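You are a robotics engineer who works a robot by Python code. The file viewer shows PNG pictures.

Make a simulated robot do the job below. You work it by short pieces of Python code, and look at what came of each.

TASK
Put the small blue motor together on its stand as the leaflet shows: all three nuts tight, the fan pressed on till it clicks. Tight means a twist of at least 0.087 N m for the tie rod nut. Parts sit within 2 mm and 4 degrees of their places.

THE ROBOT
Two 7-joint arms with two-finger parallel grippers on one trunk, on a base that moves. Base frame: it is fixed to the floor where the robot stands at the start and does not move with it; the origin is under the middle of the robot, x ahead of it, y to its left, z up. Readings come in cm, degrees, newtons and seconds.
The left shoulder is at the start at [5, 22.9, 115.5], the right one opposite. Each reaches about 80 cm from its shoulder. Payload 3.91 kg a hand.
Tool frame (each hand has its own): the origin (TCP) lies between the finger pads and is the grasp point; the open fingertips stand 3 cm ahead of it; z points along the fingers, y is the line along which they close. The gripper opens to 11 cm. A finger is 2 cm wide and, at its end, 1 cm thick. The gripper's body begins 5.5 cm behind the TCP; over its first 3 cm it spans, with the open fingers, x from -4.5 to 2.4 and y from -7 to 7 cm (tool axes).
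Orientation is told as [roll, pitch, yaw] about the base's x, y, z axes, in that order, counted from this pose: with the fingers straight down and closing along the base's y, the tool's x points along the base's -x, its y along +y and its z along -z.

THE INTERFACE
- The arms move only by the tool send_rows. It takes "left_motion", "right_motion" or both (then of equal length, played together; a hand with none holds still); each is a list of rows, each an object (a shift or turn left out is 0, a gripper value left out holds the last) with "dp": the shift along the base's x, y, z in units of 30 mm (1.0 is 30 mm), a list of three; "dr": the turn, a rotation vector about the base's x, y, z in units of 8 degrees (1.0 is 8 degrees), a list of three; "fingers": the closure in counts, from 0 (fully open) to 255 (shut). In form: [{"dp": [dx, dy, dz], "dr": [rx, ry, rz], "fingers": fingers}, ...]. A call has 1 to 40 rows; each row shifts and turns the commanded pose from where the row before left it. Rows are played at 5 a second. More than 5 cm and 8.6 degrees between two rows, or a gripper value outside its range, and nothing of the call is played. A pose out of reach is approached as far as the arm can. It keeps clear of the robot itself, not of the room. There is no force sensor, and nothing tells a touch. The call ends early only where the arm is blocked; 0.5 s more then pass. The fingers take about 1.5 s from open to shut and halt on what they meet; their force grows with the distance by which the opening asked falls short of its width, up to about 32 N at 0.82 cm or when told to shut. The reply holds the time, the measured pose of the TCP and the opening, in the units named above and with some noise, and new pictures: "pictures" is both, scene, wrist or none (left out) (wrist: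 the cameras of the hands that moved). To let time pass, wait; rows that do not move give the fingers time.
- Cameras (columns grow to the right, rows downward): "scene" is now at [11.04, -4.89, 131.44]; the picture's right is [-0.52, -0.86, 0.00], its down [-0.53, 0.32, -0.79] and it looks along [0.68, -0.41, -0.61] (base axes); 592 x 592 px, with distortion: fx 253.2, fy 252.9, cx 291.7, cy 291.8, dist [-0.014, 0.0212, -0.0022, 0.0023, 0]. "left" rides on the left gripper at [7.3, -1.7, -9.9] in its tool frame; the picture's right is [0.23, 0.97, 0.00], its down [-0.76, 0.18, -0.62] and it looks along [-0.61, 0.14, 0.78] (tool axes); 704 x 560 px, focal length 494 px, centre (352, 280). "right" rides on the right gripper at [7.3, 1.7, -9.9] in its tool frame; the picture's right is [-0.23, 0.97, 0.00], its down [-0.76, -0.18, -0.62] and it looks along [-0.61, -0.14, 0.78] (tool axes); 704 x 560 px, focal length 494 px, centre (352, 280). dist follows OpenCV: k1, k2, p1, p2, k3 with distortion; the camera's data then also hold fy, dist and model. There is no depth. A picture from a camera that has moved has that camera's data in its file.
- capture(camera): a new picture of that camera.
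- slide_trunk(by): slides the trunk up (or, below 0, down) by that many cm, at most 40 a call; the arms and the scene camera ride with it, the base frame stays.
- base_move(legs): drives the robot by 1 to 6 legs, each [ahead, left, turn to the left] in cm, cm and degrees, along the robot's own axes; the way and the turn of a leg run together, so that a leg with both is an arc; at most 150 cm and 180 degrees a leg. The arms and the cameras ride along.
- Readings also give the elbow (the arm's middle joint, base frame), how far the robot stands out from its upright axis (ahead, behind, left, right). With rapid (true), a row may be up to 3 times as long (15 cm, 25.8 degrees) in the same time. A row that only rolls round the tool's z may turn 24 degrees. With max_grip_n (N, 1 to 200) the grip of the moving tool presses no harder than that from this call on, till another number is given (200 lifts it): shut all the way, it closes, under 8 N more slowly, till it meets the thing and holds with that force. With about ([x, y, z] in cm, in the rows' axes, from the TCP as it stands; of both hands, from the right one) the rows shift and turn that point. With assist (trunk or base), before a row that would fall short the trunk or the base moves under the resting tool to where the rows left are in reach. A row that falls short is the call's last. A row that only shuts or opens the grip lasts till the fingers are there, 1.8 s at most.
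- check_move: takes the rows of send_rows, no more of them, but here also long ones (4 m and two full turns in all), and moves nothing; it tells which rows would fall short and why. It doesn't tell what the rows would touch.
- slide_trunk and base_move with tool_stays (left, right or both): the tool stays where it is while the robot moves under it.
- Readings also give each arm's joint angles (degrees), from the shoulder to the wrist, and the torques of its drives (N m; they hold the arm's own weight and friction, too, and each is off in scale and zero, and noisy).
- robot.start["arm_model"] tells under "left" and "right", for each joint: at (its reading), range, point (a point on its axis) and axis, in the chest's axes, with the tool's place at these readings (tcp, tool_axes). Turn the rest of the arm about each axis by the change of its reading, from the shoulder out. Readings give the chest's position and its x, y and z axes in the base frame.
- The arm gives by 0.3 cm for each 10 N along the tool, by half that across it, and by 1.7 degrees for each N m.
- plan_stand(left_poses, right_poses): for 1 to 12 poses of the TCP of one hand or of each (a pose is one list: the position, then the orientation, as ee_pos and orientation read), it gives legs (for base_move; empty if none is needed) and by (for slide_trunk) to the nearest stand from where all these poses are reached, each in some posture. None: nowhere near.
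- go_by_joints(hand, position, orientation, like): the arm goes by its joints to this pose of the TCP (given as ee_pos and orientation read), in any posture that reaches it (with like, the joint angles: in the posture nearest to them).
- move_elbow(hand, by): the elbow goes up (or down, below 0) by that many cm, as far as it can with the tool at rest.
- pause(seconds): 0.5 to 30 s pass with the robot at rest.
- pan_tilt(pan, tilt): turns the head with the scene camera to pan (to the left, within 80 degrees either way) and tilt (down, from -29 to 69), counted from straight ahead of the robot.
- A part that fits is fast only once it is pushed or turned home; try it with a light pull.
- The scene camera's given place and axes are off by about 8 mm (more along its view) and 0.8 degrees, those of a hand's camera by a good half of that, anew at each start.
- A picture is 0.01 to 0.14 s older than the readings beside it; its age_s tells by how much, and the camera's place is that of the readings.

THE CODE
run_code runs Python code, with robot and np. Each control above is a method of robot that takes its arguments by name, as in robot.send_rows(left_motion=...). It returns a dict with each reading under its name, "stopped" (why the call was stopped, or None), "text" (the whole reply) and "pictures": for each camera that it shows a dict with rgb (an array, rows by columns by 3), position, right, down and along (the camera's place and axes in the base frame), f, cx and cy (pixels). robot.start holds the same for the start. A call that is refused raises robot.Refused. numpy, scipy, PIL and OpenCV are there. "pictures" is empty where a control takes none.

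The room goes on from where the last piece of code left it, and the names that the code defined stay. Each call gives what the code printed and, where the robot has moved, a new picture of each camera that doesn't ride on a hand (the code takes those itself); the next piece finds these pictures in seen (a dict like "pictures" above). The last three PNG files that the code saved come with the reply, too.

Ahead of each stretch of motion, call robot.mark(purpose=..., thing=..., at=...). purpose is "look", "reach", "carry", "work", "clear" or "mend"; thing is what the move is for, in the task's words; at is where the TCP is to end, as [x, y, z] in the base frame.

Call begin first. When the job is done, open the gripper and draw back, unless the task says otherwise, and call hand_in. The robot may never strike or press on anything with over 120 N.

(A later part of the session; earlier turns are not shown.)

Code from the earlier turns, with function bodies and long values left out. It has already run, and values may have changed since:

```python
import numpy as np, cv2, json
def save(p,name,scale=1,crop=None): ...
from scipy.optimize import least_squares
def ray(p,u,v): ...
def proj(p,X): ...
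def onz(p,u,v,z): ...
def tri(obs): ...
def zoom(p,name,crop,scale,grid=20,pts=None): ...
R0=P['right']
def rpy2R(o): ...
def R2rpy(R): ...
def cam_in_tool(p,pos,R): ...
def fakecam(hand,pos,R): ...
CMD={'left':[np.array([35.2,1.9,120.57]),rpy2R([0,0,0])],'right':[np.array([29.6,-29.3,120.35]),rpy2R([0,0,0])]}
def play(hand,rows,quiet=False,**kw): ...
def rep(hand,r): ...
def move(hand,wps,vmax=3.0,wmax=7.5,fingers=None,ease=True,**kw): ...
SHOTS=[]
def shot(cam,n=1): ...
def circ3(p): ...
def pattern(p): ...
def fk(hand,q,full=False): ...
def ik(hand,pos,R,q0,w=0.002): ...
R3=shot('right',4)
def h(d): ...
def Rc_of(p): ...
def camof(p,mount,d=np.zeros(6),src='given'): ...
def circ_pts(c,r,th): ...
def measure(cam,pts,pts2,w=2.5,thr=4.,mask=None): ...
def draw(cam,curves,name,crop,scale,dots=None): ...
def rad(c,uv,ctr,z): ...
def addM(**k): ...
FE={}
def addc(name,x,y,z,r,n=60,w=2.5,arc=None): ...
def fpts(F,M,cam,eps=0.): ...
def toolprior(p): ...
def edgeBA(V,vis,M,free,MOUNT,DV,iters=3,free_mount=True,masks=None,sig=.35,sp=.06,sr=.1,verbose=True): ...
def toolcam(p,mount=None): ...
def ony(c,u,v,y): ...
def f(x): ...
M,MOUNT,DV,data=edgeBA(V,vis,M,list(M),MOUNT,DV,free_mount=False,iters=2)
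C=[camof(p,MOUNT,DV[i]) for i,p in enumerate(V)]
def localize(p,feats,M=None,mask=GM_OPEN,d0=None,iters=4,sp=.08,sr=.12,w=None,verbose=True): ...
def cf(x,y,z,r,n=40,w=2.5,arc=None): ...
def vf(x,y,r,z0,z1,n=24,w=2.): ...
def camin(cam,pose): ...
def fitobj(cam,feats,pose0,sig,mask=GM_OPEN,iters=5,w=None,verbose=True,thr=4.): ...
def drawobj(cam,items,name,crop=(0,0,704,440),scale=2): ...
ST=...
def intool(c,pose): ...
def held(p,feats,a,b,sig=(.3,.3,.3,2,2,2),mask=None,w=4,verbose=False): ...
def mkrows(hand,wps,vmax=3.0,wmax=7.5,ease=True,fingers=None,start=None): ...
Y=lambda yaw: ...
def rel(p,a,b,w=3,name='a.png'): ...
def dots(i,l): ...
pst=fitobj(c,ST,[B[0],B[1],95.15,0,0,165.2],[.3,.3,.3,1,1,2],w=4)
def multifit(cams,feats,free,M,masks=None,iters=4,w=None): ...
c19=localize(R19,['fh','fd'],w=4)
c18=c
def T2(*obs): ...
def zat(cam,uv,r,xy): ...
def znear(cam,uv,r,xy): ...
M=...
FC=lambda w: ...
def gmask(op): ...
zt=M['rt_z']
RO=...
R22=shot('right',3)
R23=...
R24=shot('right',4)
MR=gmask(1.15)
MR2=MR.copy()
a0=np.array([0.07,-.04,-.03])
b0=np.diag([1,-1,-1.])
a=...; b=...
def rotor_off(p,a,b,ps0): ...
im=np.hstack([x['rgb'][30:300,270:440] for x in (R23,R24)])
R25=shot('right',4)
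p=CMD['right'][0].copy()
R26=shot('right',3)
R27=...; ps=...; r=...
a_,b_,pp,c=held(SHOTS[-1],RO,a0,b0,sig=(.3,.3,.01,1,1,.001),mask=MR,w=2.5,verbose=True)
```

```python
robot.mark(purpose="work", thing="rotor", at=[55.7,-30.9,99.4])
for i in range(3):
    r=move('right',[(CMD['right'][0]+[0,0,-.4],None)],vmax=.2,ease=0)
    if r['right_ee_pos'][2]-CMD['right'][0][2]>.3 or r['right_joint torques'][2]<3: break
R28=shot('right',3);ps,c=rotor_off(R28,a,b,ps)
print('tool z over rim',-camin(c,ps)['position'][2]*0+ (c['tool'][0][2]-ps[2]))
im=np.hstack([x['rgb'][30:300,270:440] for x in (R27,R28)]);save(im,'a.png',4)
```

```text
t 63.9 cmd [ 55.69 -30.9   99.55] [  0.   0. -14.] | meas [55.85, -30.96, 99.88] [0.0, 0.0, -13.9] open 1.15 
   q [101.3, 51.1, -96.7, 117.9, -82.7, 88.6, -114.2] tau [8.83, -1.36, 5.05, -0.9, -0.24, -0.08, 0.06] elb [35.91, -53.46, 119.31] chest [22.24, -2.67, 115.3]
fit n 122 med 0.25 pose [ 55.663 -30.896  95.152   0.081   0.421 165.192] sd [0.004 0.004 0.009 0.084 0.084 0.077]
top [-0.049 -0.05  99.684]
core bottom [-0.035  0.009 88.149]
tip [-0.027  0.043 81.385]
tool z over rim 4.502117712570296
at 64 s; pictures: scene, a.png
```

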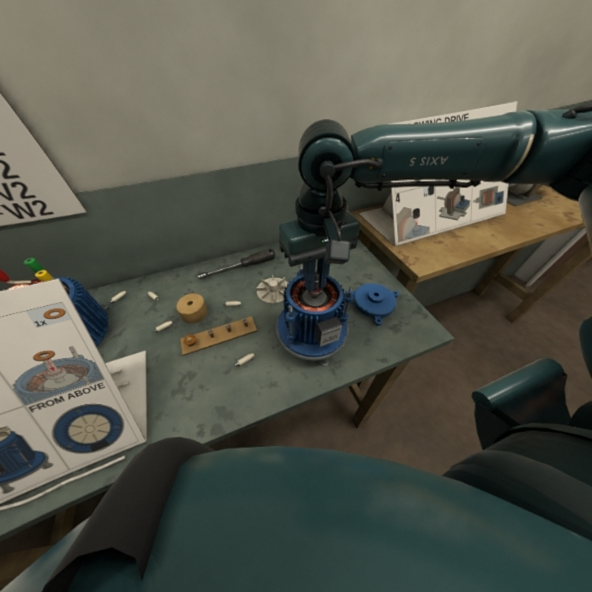

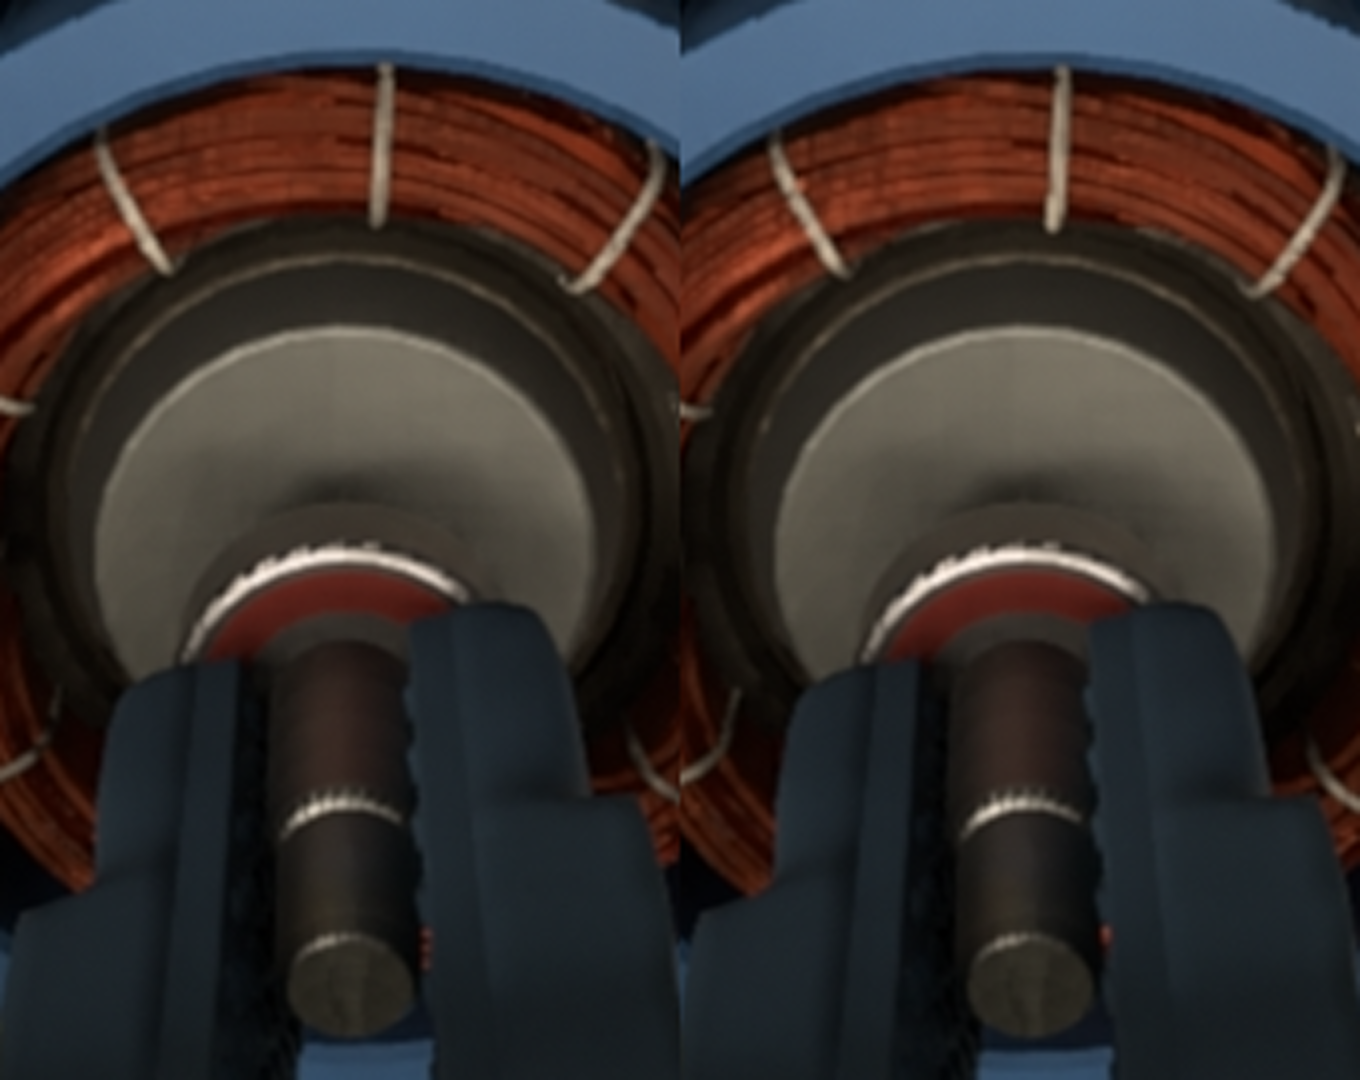

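```python
zoom(R3,'a.png',(270,115,350,195),10,10)
print('pocket hole',T2((C[3],623,296),(C[2],845,241),(C[1],974,195)))
r=move('right',[(CMD['right'][0]+[0,0,-.35],None)],vmax=.2,ease=0)
R29=shot('right',3);ps,c=rotor_off(R29,a,b,ps);print('tool z over rim',c['tool'][0][2]-ps[2])
im=np.hstack([x['rgb'][30:300,270:440] for x in (R28,R29)]);save(im,'b.png',4)
```

```text
pocket hole (array([ 55.553, -30.807,  85.039]), np.float64(0.2))
t 64.6 cmd [ 55.69 -30.9   99.2 ] [  0.   0. -14.] | meas [55.8, -30.93, 99.88] [0.0, -0.3, -14.0] open 1.15 
   q [101.3, 51.2, -96.6, 118.1, -82.9, 88.5, -114.0] tau [7.36, -0.73, 3.18, 0.16, 0.07, -0.13, 0.04] elb [35.8, -53.43, 119.43] chest [22.28, -2.71, 115.3]
fit n 123 med 0.248 pose [ 55.668 -30.922  94.98    0.078   0.383 165.181] sd [0.004 0.004 0.009 0.083 0.081 0.068]
top [-0.096 -0.03  99.508]
core bottom [-0.031  0.038 87.973]
tip [ 0.007  0.077 81.209]
tool z over rim 4.497771588676173
at 65 s; pictures: scene, a.png, b.png
```

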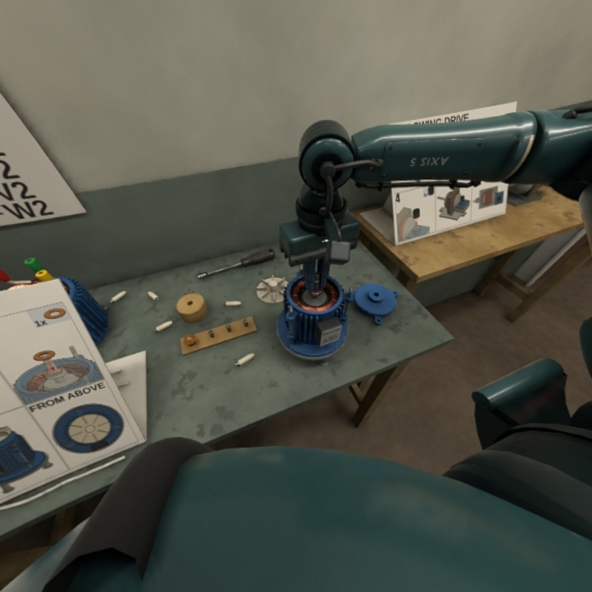

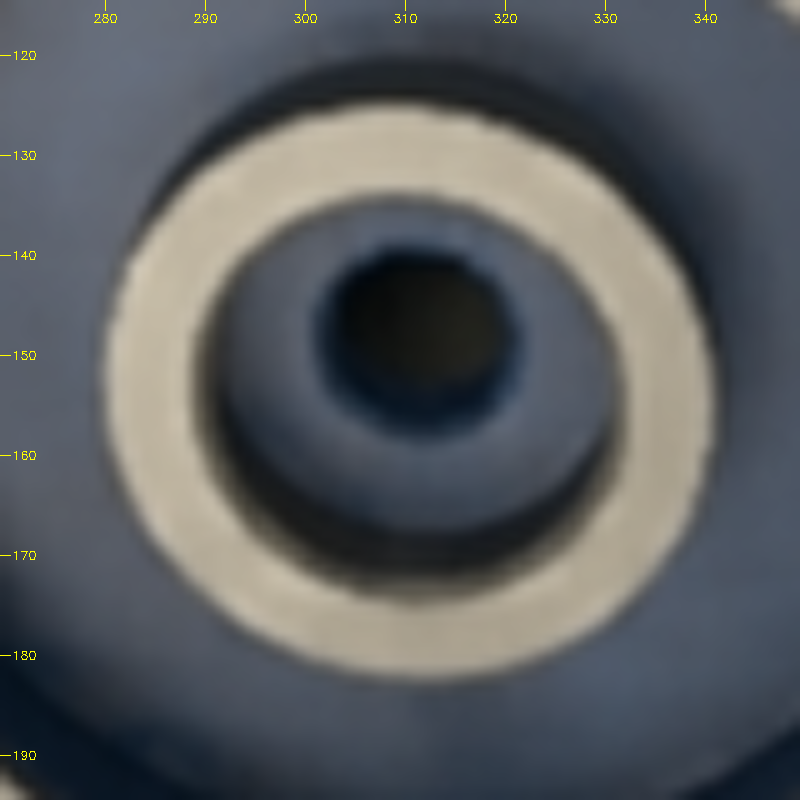

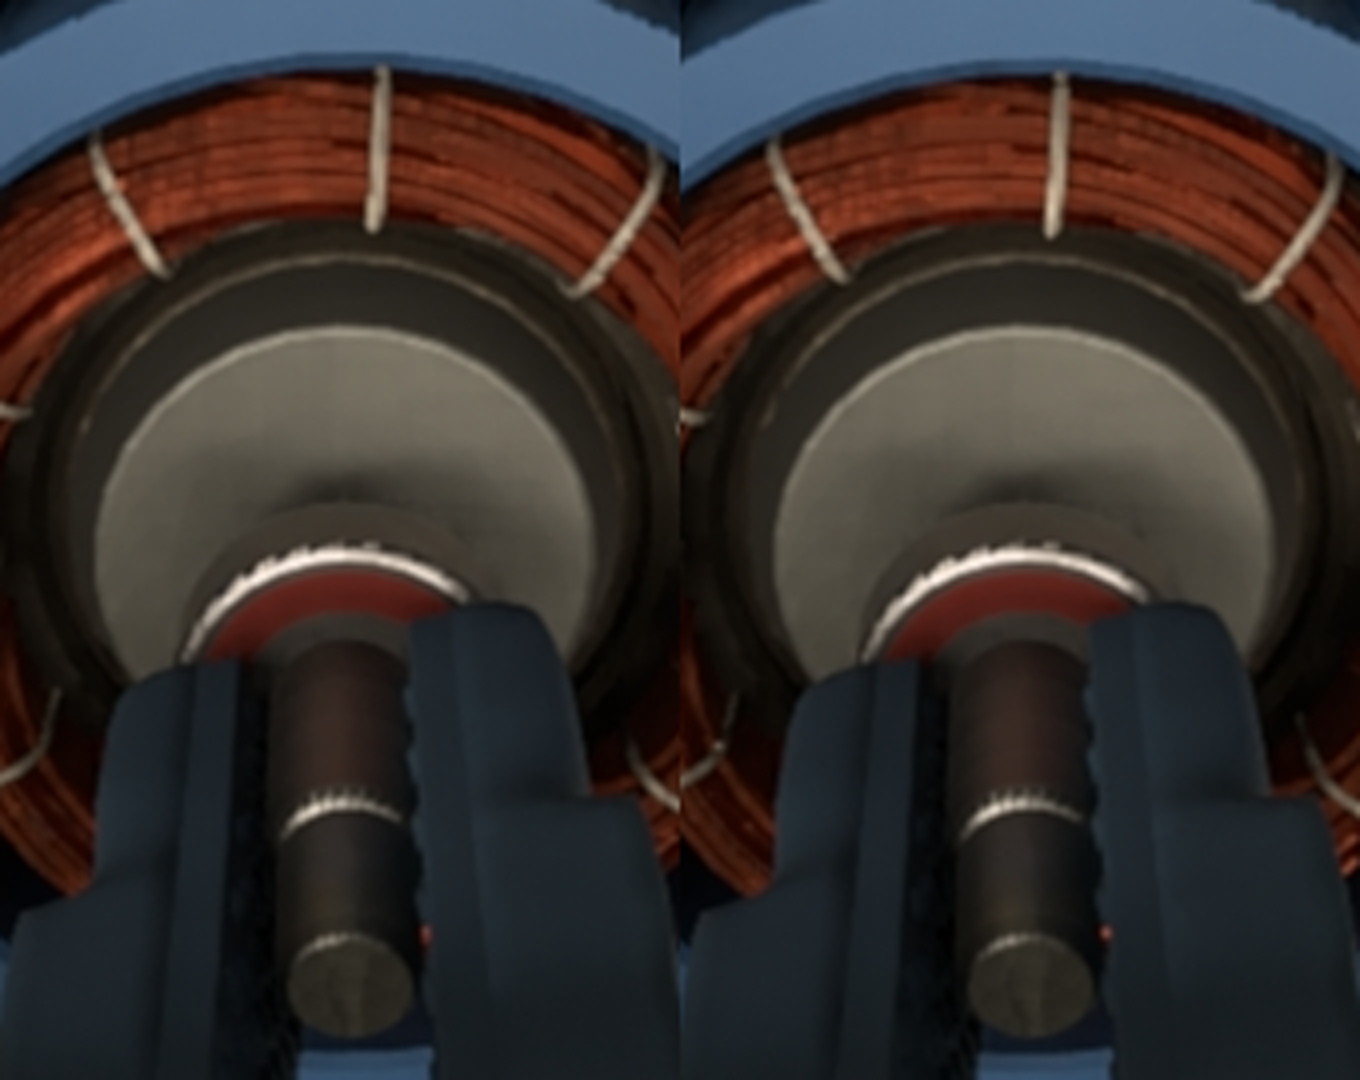

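```python
tv=np.array([.247,.969]);nv=np.array([.969,-.247])
e=[onz(c19,1108/2,289/2,80.),onz(c19,1268/2,2/2,80.)]
print(e,[x[:2]@tv for x in e],'washer t',np.array([70.47,-8.12])@tv)
robot.mark(purpose="clear", thing="rotor", at=[55.7,-30.9,105])
play('right',[{'dp':[0,0,.55/3]},{'fingers':FC(4.6)},{},{}],quiet=True)
move('right',[([55.7,-30.9,104.5],None),([56.5,-29.6,106],None)],vmax=2.5)
R30=shot('right',4);c=camof(R30,MOUNT,toolprior(R30));M46=gmask(4.6)
ps=fitobj(c,ST,pst,[.5,.5,.1,.3,.3,1],mask=M46,w=5)
RO2=RO[:3]+RO[5:]
pr=fitobj(c,RO2,[ps[0],ps[1],ps[2]+4.53,0,0,0],[.5,.5,.02,.2,.2,.001],mask=M46,w=5)
drawobj(c,[(ST,ps,(0,255,255)),(RO2,pr)],'a.png')
robot.mark(purpose="reach", thing="washer", at=[70.47,-8.12,84.5])
move('right',[([63,-19,104],None),([70.4,-8.3,92],None),([70.5,-8.15,89],None)],vmax=3.5)
R31=shot('right',4);save(R31,'b.png',2)
```

```text
[array([73.416,  1.21 , 80.   ]), array([62.557,  4.047, 80.   ])] [np.float64(19.306145712723236), np.float64(19.3734286480353)] washer t 9.53781
t 67.2 cmd [ 56.5 -29.6 106. ] [  0.   0. -14.] | meas [56.32, -29.37, 105.97] [0.0, -0.2, -14.0] open 4.63 
   q [107.9, 47.4, -92.7, 114.3, -74.8, 94.4, -113.2] tau [10.52, -1.28, 6.11, -1.32, 0.01, -0.09, 0.04] elb [36.87, -52.33, 122.22] chest [22.32, -2.75, 115.25]
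fit n 144 med 0.255 pose [ 55.799 -30.932  95.313   0.072   0.446 165.12 ] sd [0.007 0.005 0.015 0.178 0.16  0.089]
fit n 58 med 0.479 pose [ 55.764 -30.96   99.849  -0.007   0.069   0.   ] sd [0.013 0.011 0.02  0.167 0.177 0.001]
t 69.8 cmd [70.5  -8.15 89.  ] [  0.   0. -14.] | meas [70.51, -8.14, 88.87] [-0.1, 0.1, -14.0] open 4.63 
   q [87.3, -1.4, -101.2, 67.9, -88.3, 78.8, -111.0] tau [14.17, 0.07, 5.68, 0.25, -0.07, -0.14, 0.07] elb [52.0, -30.97, 113.53] chest [22.3, -2.65, 115.61]
at 70 s; pictures: scene, a.png, b.png
```

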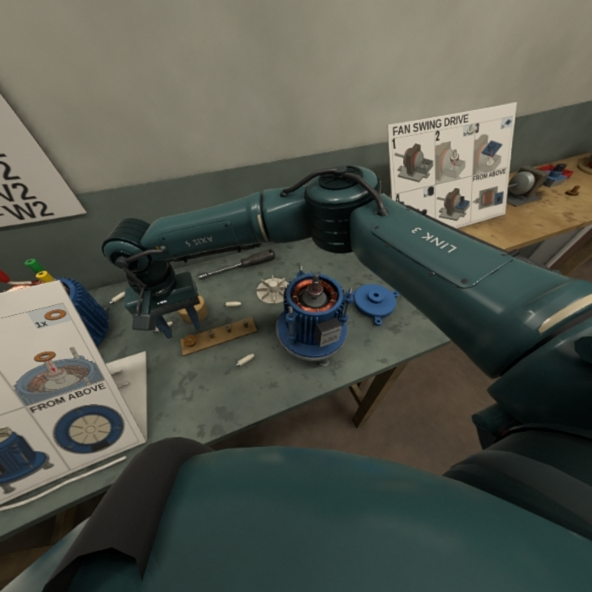

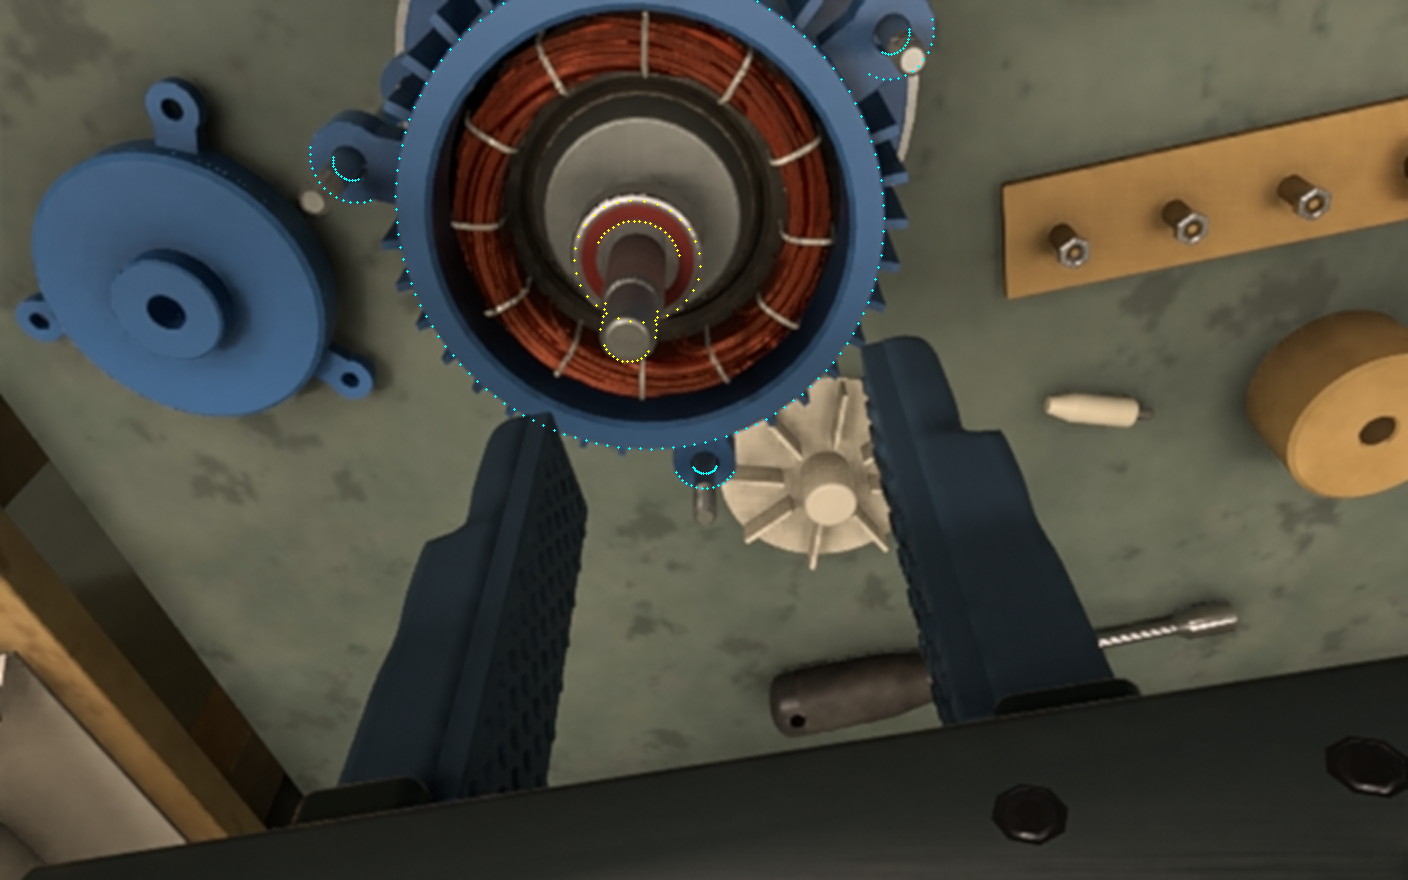

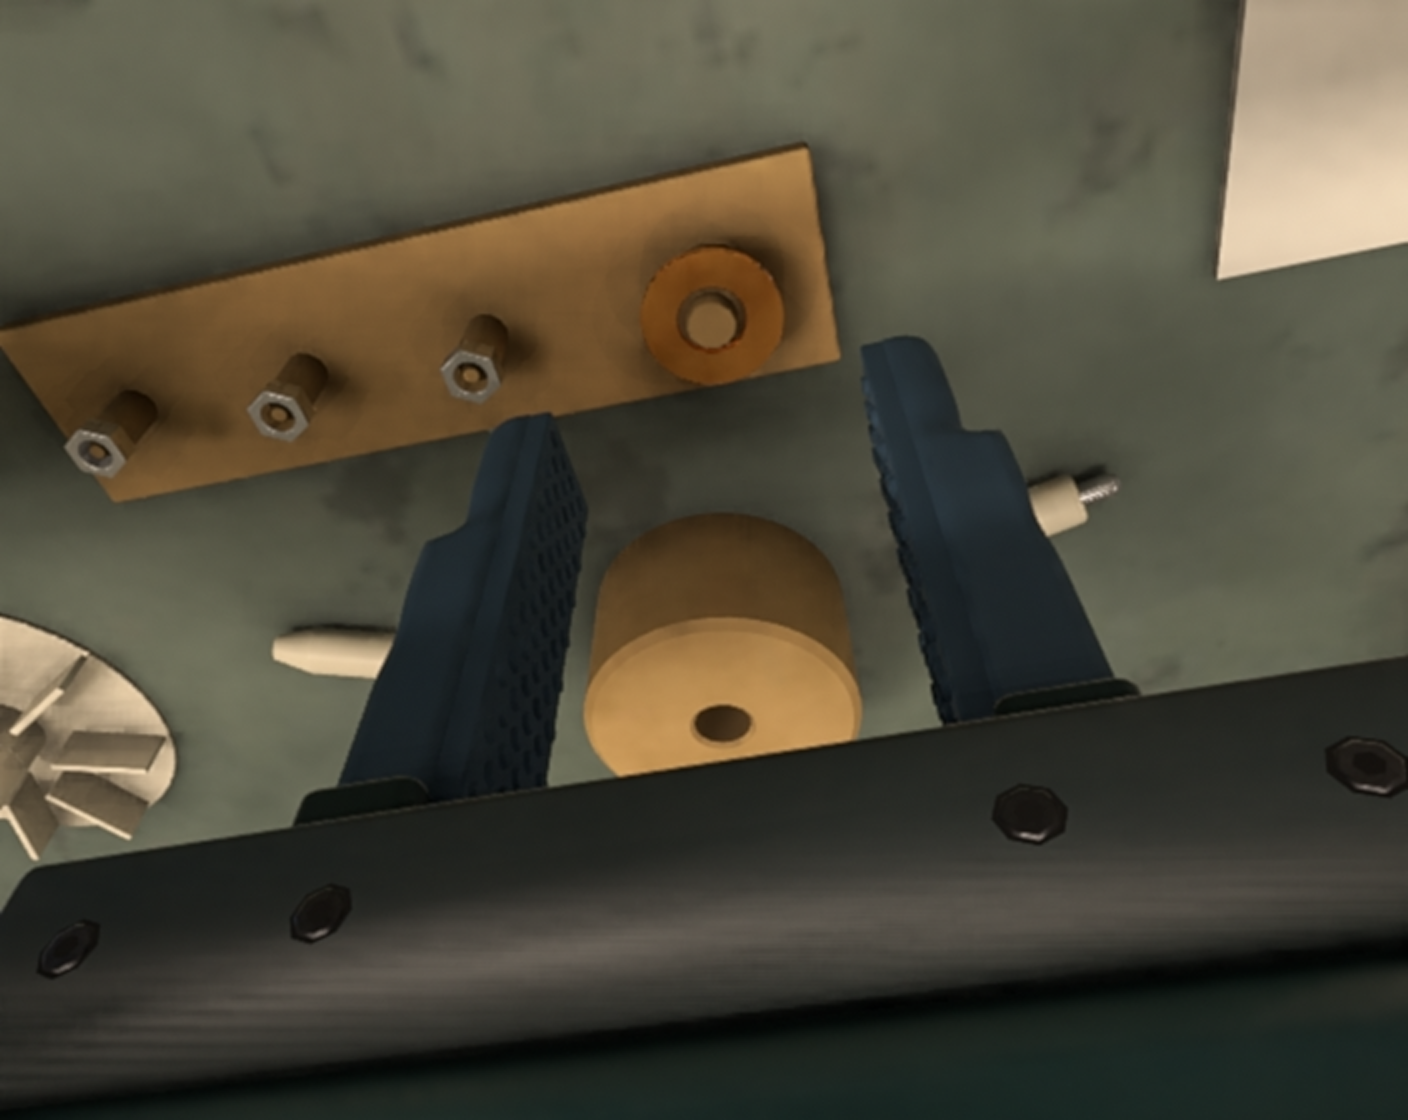

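```python
_fpts0=fpts
def fpts(F,M,cam,eps=0.):
    if F['kind']=='h':
        x,y,z,af,an=[M[k] if isinstance(k,str) else k for k in F['k']];o=[]
        for i in F.get('sides',range(6)):
            t=np.radians(an+60*i);n=np.array([np.cos(t),np.sin(t)]);s=np.array([-n[1],n[0]])
            for u in np.linspace(-.19,.19,F['n']): o.append(np.r_[np.array([x,y])+n*af/2+s*(u*af+eps*.3),z])
        return np.array(o)
    if F['kind']=='l':
        p0,p1=np.array(F['p0'],float),np.array(F['p1'],float);u=np.linspace(0,1,F['n'])[:,None]+eps*.1
        return p0+(p1-p0)*u
    return _fpts0(F,M,cam,eps)
c31=camof(R31,MOUNT,toolprior(R31))
NP={}
for nm,o in dict(nut3=[(c31,97,451),(c19,587,143),(c18,1085,263),(C[4],211,210),(C[2],1230,210)],nut2=[(c31,278,413),(c19,691,173),(c18,1203,238),(C[4],87,167),(C[2],1336,152)],nut1=[(c31,471,375),(c19,792,202),(c18,1324,212)]).items():
    NP[nm]=T2(*o)[0];print(nm,T2(*o))
print('washer peg',T2((c19,905,234),(c31,711,322)),'washer',T2((c19,905,231),(c31,712.5,315)))
addM(wx=70.45,wy=-8.1,w_z=81.75,w_ro=1.35,w_ri=.65)
addc('w_o','wx','wy','w_z','w_ro',40,2.5);addc('w_i','wx','wy','w_z','w_ri',14,2,'near')
M=multifit([c19,c31,C[0]],{0:['w_o','w_i'],1:['w_o','w_i'],2:['w_o']},['wx','wy','w_z','w_ro','w_ri'],M,masks=[None,None,None],w=4)
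draw(c31,[fpts(FE[n],M,c31) for n in ['w_o','w_i']],'a.png',(300,100,420,210),9)
zoom(R31,'b.png',(20,145,270,250),5.5,10)
zoom(R0,'c.png',(530,275,605,325),14,10)
```

```text
nut3 (array([ 67.101, -20.475,  82.09 ]), np.float64(2.8))
nut2 (array([ 68.112, -16.624,  82.113]), np.float64(2.3))
nut1 (array([ 69.202, -12.762,  82.066]), np.float64(2.2))
washer peg (array([70.44 , -8.233, 81.936]), np.float64(0.9)) washer (array([70.421, -8.196, 81.69 ]), np.float64(1.1))
{'wx': 70.484, 'wy': -8.19, 'w_z': 81.66, 'w_ro': 1.308, 'w_ri': 0.427} med 0.393 n 120
at 70 s; pictures: a.png, b.png, c.png
```

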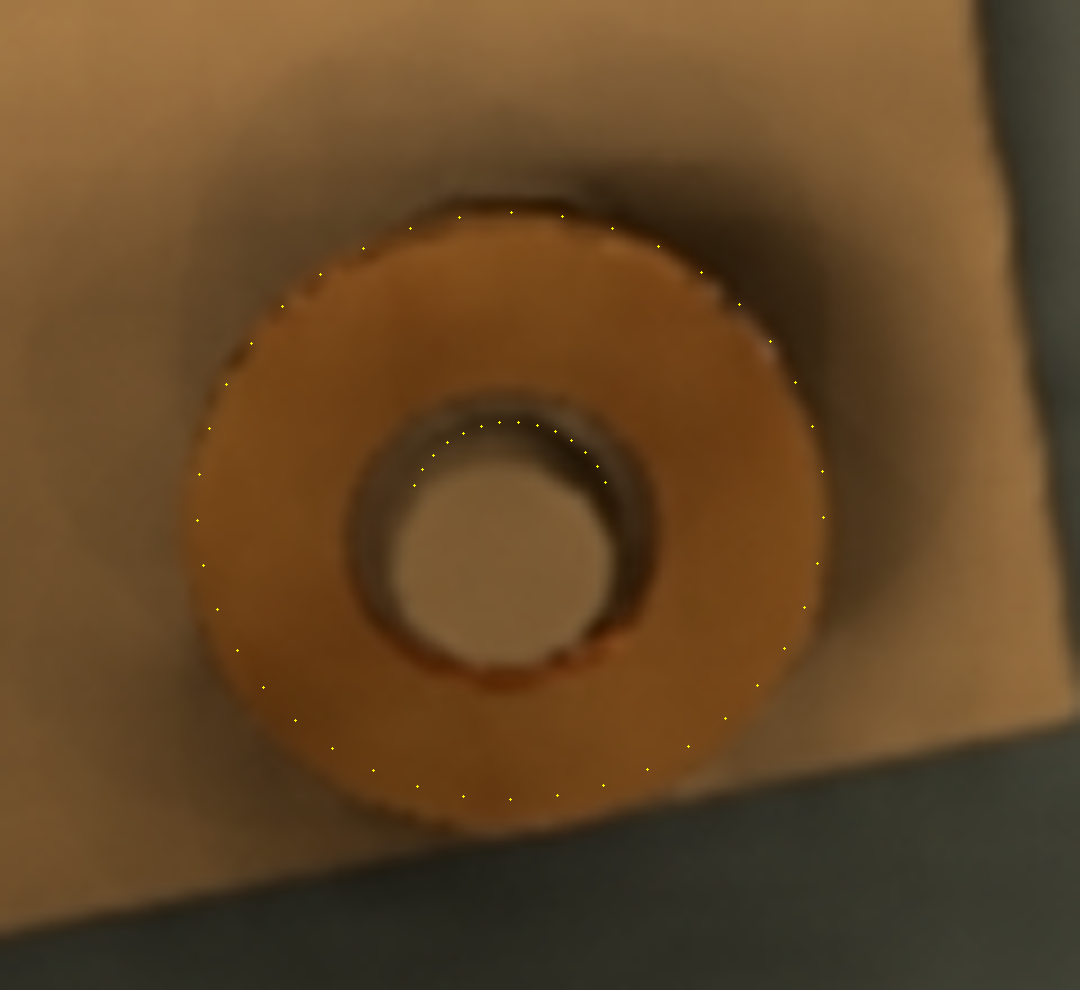

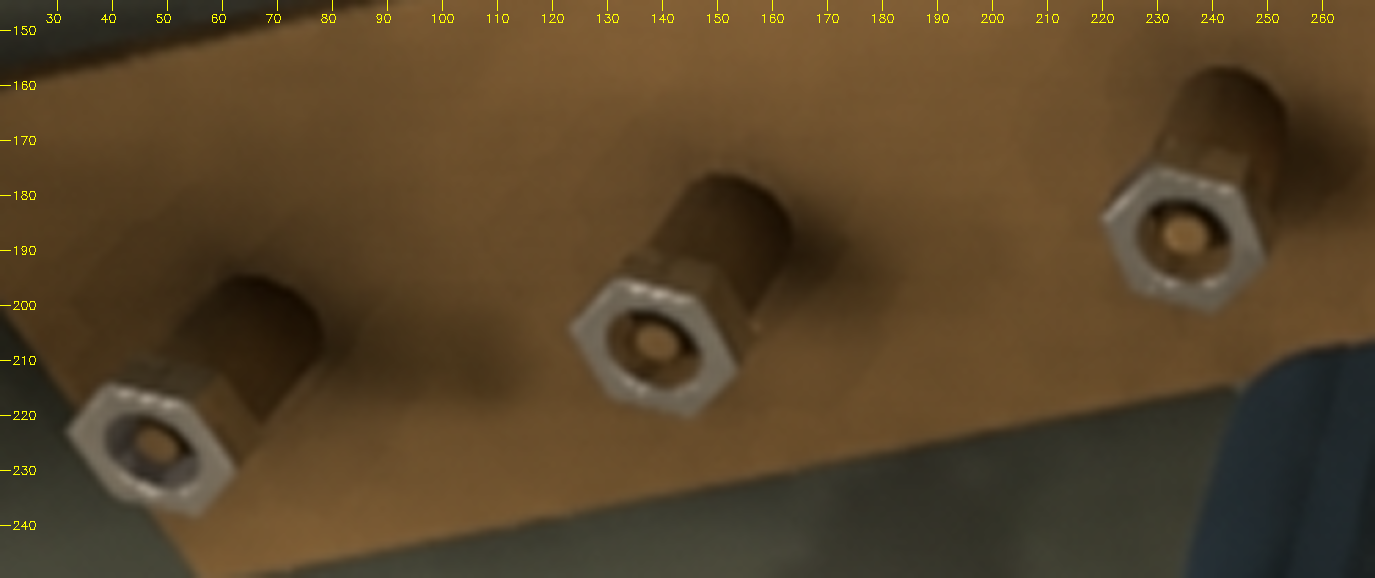

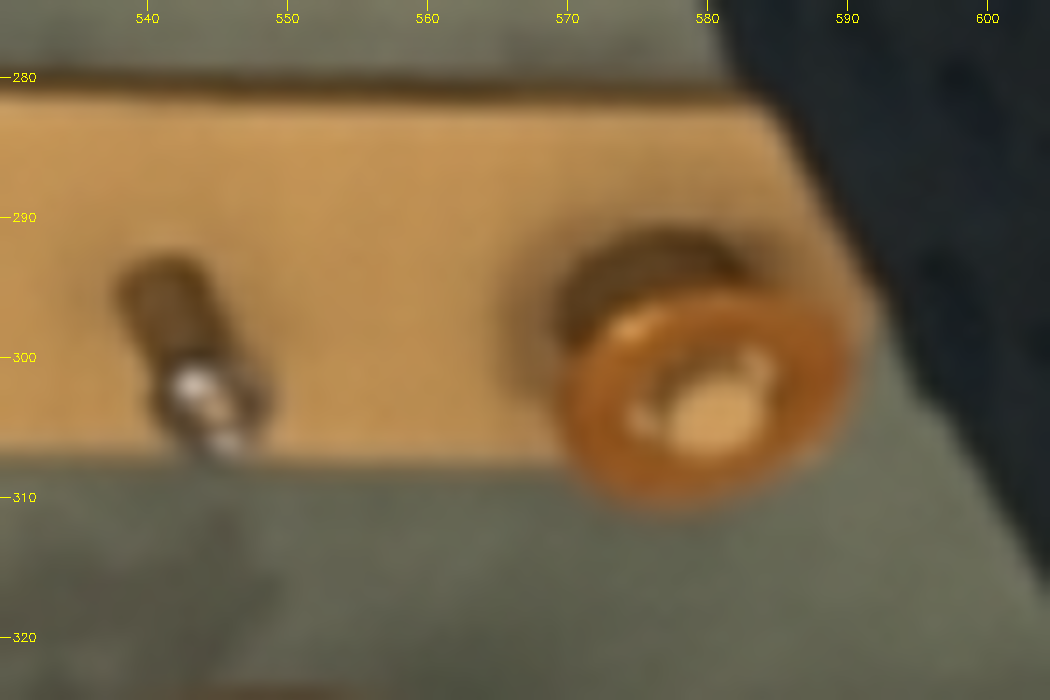

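```python
for nm,o in dict(nut3=[(c19,587,143),(c18,1085,263),(C[4],211,210),(C[2],1230,210)],nut2=[(c19,691,173),(c18,1203,238),(C[4],87,167),(C[2],1336,152)],nut1=[(c19,792,202),(c18,1324,212)]).items(): NP[nm]=T2(*o)[0]
def locpts(p,P3,uv,sp=.08,sr=.12,sig=.5):
    pri=toolprior(p)
    s=least_squares(lambda d:np.r_[((proj(camof(p,MOUNT,d),P3)-uv)/sig).ravel(),(d[:3]-pri[:3])/sp,(d[3:]-pri[3:])/sr],pri)
    c=camof(p,MOUNT,s.x);print('locpts',c['tool'][0],c['tool'][0]-p['cmd'][0],np.abs(s.fun[:-6]).max()*sig);return c
c31=locpts(R31,np.array([NP['nut3'],NP['nut2'],NP['nut1']]),np.array([(47.7,226.2),(138.3,207.7),(235,187.9)]))
wc=onz(c31,356,157.5,81.66);print(wc,T2((c19,905,231),(c31,712.5,315.5)))
d=np.r_[wc[:2],81.66+2.65]-c31['tool'][0];print(d)
p=CMD['right'][0].copy()
move('right',[(p+[d[0],d[1],d[2]/2],None),(p+d,None)],vmax=1.5,fingers=FC(3.8))
R32=shot('right',3);tc=toolcam(R32)
draw(tc,[circ_pts([0,0,2.65],1.33,np.linspace(0,6.28,50))],'a.png',(250,130,460,320),5)
```

```text
locpts [70.354 -8.148 88.886] [-0.146  0.002 -0.114] 0.6294717650746975
[70.33  -8.168 81.66 ] (array([70.389, -8.184, 81.577]), np.float64(0.6))
[-0.024 -0.02  -4.576]
t 71.2 cmd [70.476 -8.17  84.424] [  0.   0. -14.] | meas [70.45, -8.25, 84.42] [-0.1, 0.1, -13.9] open 3.81 
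   q [82.8, -2.6, -103.7, 64.7, -90.8, 75.0, -112.1] tau [14.02, -0.5, 5.57, 0.16, -0.05, -0.08, 0.08] elb [51.81, -30.45, 111.11] chest [22.29, -2.64, 115.61]
at 71 s; pictures: scene, a.png
```

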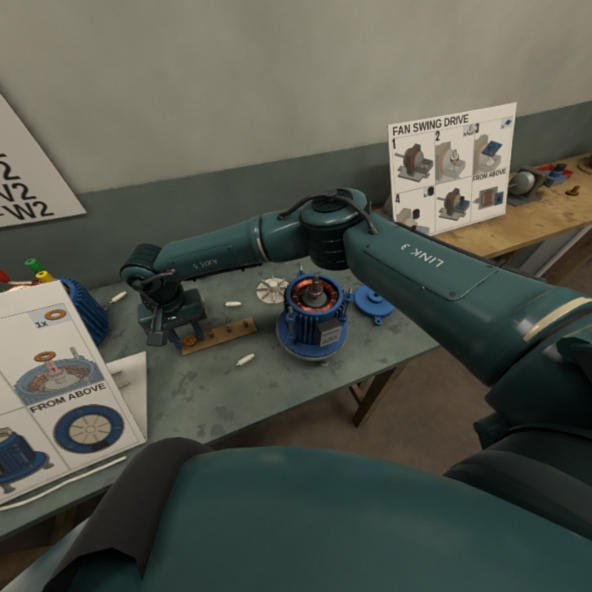

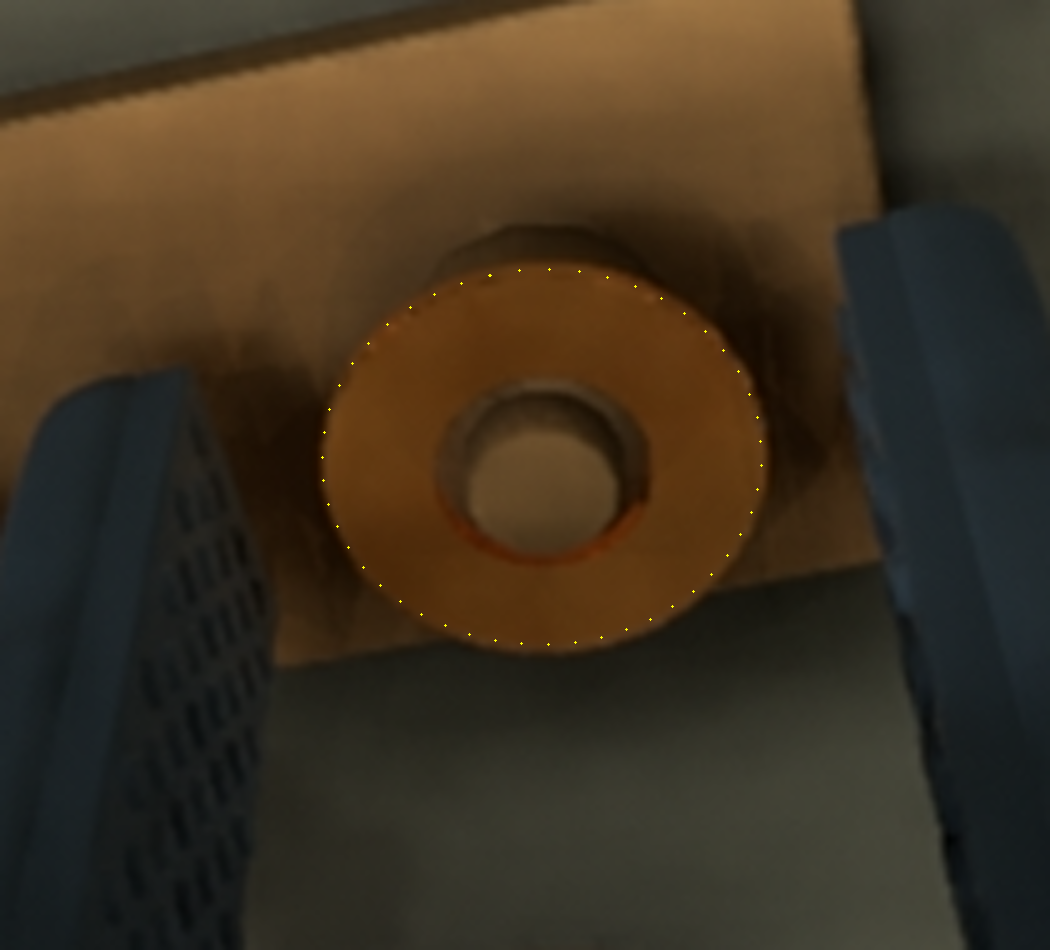

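```python
r=play('right',[{'fingers':255}],max_grip_n=12)
R33=shot('right',3)
robot.mark(purpose="carry", thing="washer", at=[55.65,-30.9,99.6])
p=CMD['right'][0].copy()
if 2.2<r['right_opening']<2.9:
    move('right',[(p+[0,0,3],None)],vmax=1.2)
    R34=shot('right',3)
    im=np.hstack([x['rgb'][150:290,270:450] for x in (R33,R34)]);save(im,'a.png',4)
```

```text
t 72.7 cmd [70.476 -8.17  84.424] [  0.   0. -14.] | meas [70.45, -8.25, 84.41] [-0.1, 0.0, -13.9] open 2.61 
   q [82.8, -2.6, -103.8, 64.8, -90.9, 75.0, -112.1] tau [14.0, -0.86, 5.58, 0.07, -0.01, -0.02, 0.04] elb [51.84, -30.52, 111.18] chest [22.3, -2.64, 115.61]
t 74.0 cmd [70.476 -8.17  87.424] [  0.   0. -14.] | meas [70.47, -8.29, 87.36] [-0.1, -0.1, -13.9] open 2.61 
   q [85.8, -1.5, -102.0, 67.3, -89.4, 77.4, -111.1] tau [14.28, -0.15, 5.89, -0.13, 0.01, -0.01, 0.02] elb [52.23, -31.04, 112.7] chest [22.3, -2.64, 115.61]
at 74 s; pictures: scene, a.png
```

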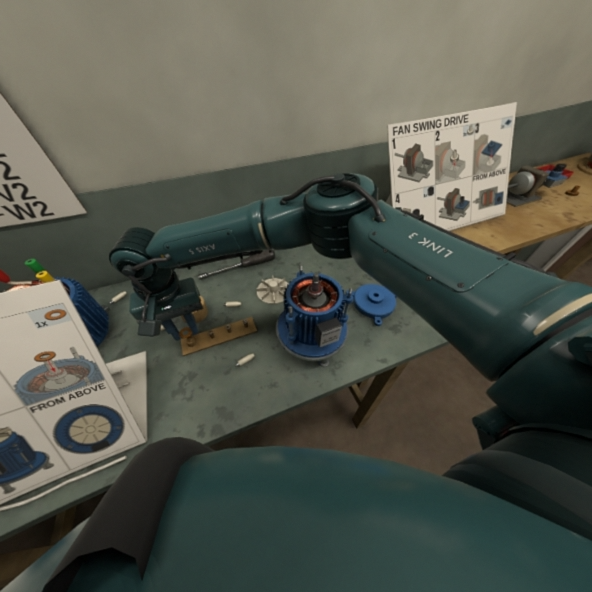

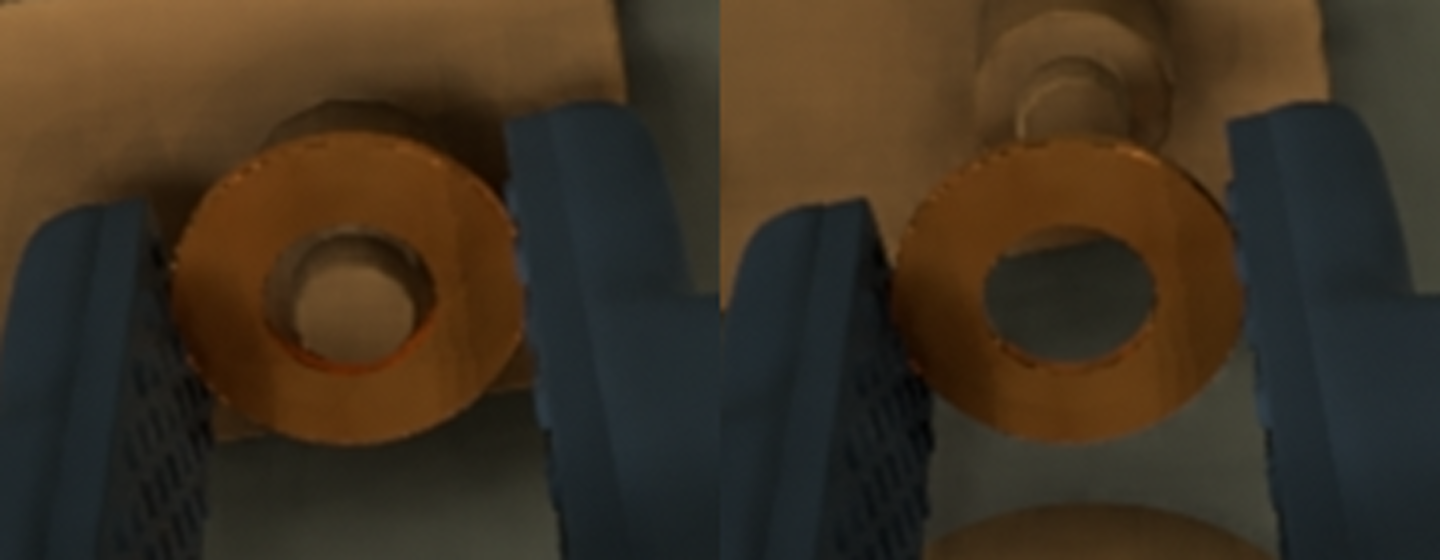

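```python
move('right',[([69.5,-10,96],None),([63,-19.5,104.5],None),([56.5,-29.6,104.5],None),([55.72,-30.85,103.5],None)],vmax=3,ease=2)
R35=shot('right',4);c=camof(R35,MOUNT,toolprior(R35))
WA=[cf(0,0,0,1.35,40,2.5),cf(0,0,0,.655,20,2,'near')]
M26=gmask(2.61)
aw,bw,pw,c=held(R35,WA,np.array([0,0,2.65]),b0,sig=(.2,.2,.03,5,5,.001),mask=M26,w=3,verbose=True);print(aw,bw[:,2])
MW=M26.copy();cv2.circle(MW,(357,222),47,1,-1)
ps=fitobj(c,ST,pst,[.5,.5,.1,.3,.3,1],mask=MW,w=5)
pr=fitobj(c,RO2[1:3],[ps[0],ps[1],ps[2]+4.53,0,0,0],[.3,.3,.02,.01,.01,.001],mask=MW,w=3)
drawobj(c,[(ST,ps,(0,255,255)),(RO2,pr),(WA,pw,(255,0,255))],'a.png',(170,0,550,330),3.5)
print('washer-shaft',pw[:3]-pr[:3],'washer-stator',pw[:3]-ps[:3])
```

```text
t 77.4 cmd [ 55.72 -30.85 103.5 ] [  0.   0. -14.] | meas [55.64, -30.86, 103.69] [0.0, -0.1, -13.9] open 2.61 
   q [104.7, 50.6, -93.4, 116.7, -78.2, 92.9, -114.3] tau [10.14, -1.02, 6.04, -0.91, -0.03, 0.06, -0.01] elb [35.85, -53.16, 120.59] chest [22.3, -2.59, 115.44]
fit n 45 med 0.205 pose [ 55.773 -30.901 100.869   0.328   0.084 166.006] sd [0.017 0.011 0.029 0.84  0.625 0.001]
[-0.055 -0.034  2.65 ] [-0.004 -0.005 -1.   ]
fit n 116 med 0.237 pose [ 55.704 -30.909  95.2     0.119   0.357 165.242] sd [0.005 0.005 0.013 0.172 0.137 0.094]
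fit n 36 med 0.443 pose [ 55.668 -30.928  99.731  -0.     -0.      0.   ] sd [0.011 0.01  0.02  0.01  0.01  0.001]
washer-shaft [0.105 0.027 1.138] washer-stator [0.069 0.008 5.669]
at 77 s; pictures: scene, a.png
```

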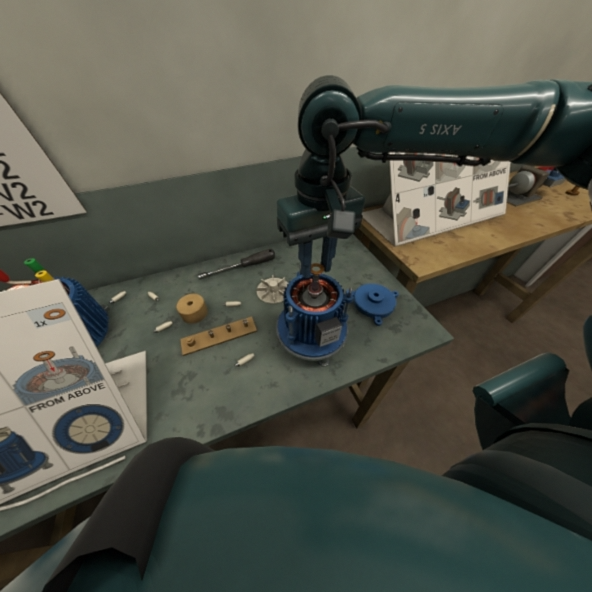

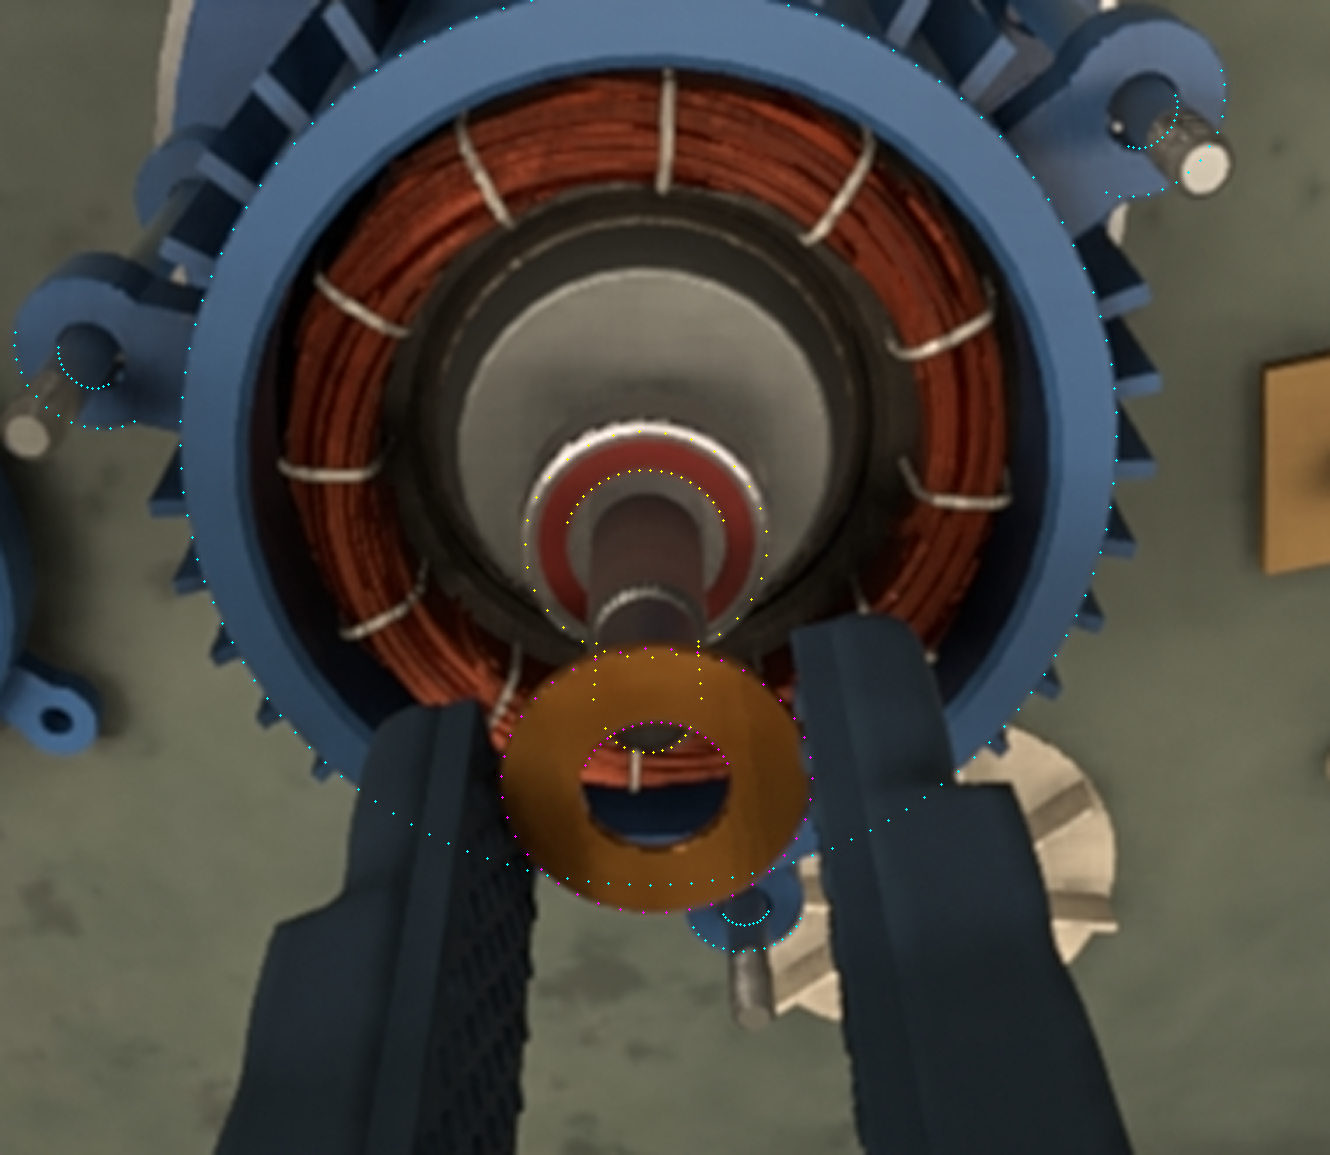

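```python
def wash_off(p,aw,bw,ps):
    aw_,bw_,pw,c=held(p,WA,aw,bw,sig=(.2,.2,.03,5,5,.001),mask=M26,w=3,verbose=True)
    ps=fitobj(c,ST,ps,[.5,.5,.1,.3,.3,1],mask=MW,w=5)
    print('in tool',aw_,bw_[:,2],'washer-stator',pw[:3]-ps[:3],'-> washer-shaft',pw[:3]-ps[:3]-[-.036,-.02,4.53])
    drawobj(c,[(ST,ps,(0,255,255)),(WA,pw,(255,0,255))],'a.png',(250,110,470,320),5)
    return aw_,bw_,ps,pw
p=CMD['right'][0].copy()
move('right',[(p+[-.09,-.02,-.7],None),(p+[-.09,-.02,-2.25],None)],vmax=.6)
R36=shot('right',4);aw2,bw2,ps,pw=wash_off(R36,aw,bw,ps)
```

```text
t 78.6 cmd [ 55.63 -30.87 101.25] [  0.   0. -14.] | meas [55.68, -30.88, 101.31] [-0.1, 0.0, -13.9] open 2.61 
   q [102.0, 51.3, -94.8, 118.1, -81.3, 90.6, -113.8] tau [9.85, -0.43, 5.87, -0.55, -0.03, -0.08, -0.01] elb [35.83, -53.49, 119.5] chest [22.3, -2.58, 115.44]
fit n 40 med 0.29 pose [ 55.564 -30.967  98.565  -0.246  -1.044 165.931] sd [0.017 0.011 0.029 0.977 0.737 0.001]
fit n 146 med 0.28 pose [ 55.701 -30.896  95.297   0.034   0.215 165.089] sd [0.004 0.004 0.011 0.137 0.108 0.075]
in tool [-0.055 -0.046  2.648] [ 0.016 -0.001 -1.   ] washer-stator [-0.137 -0.07   3.268] -> washer-shaft [-0.101 -0.05  -1.262]
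at 79 s; pictures: scene, a.png
```

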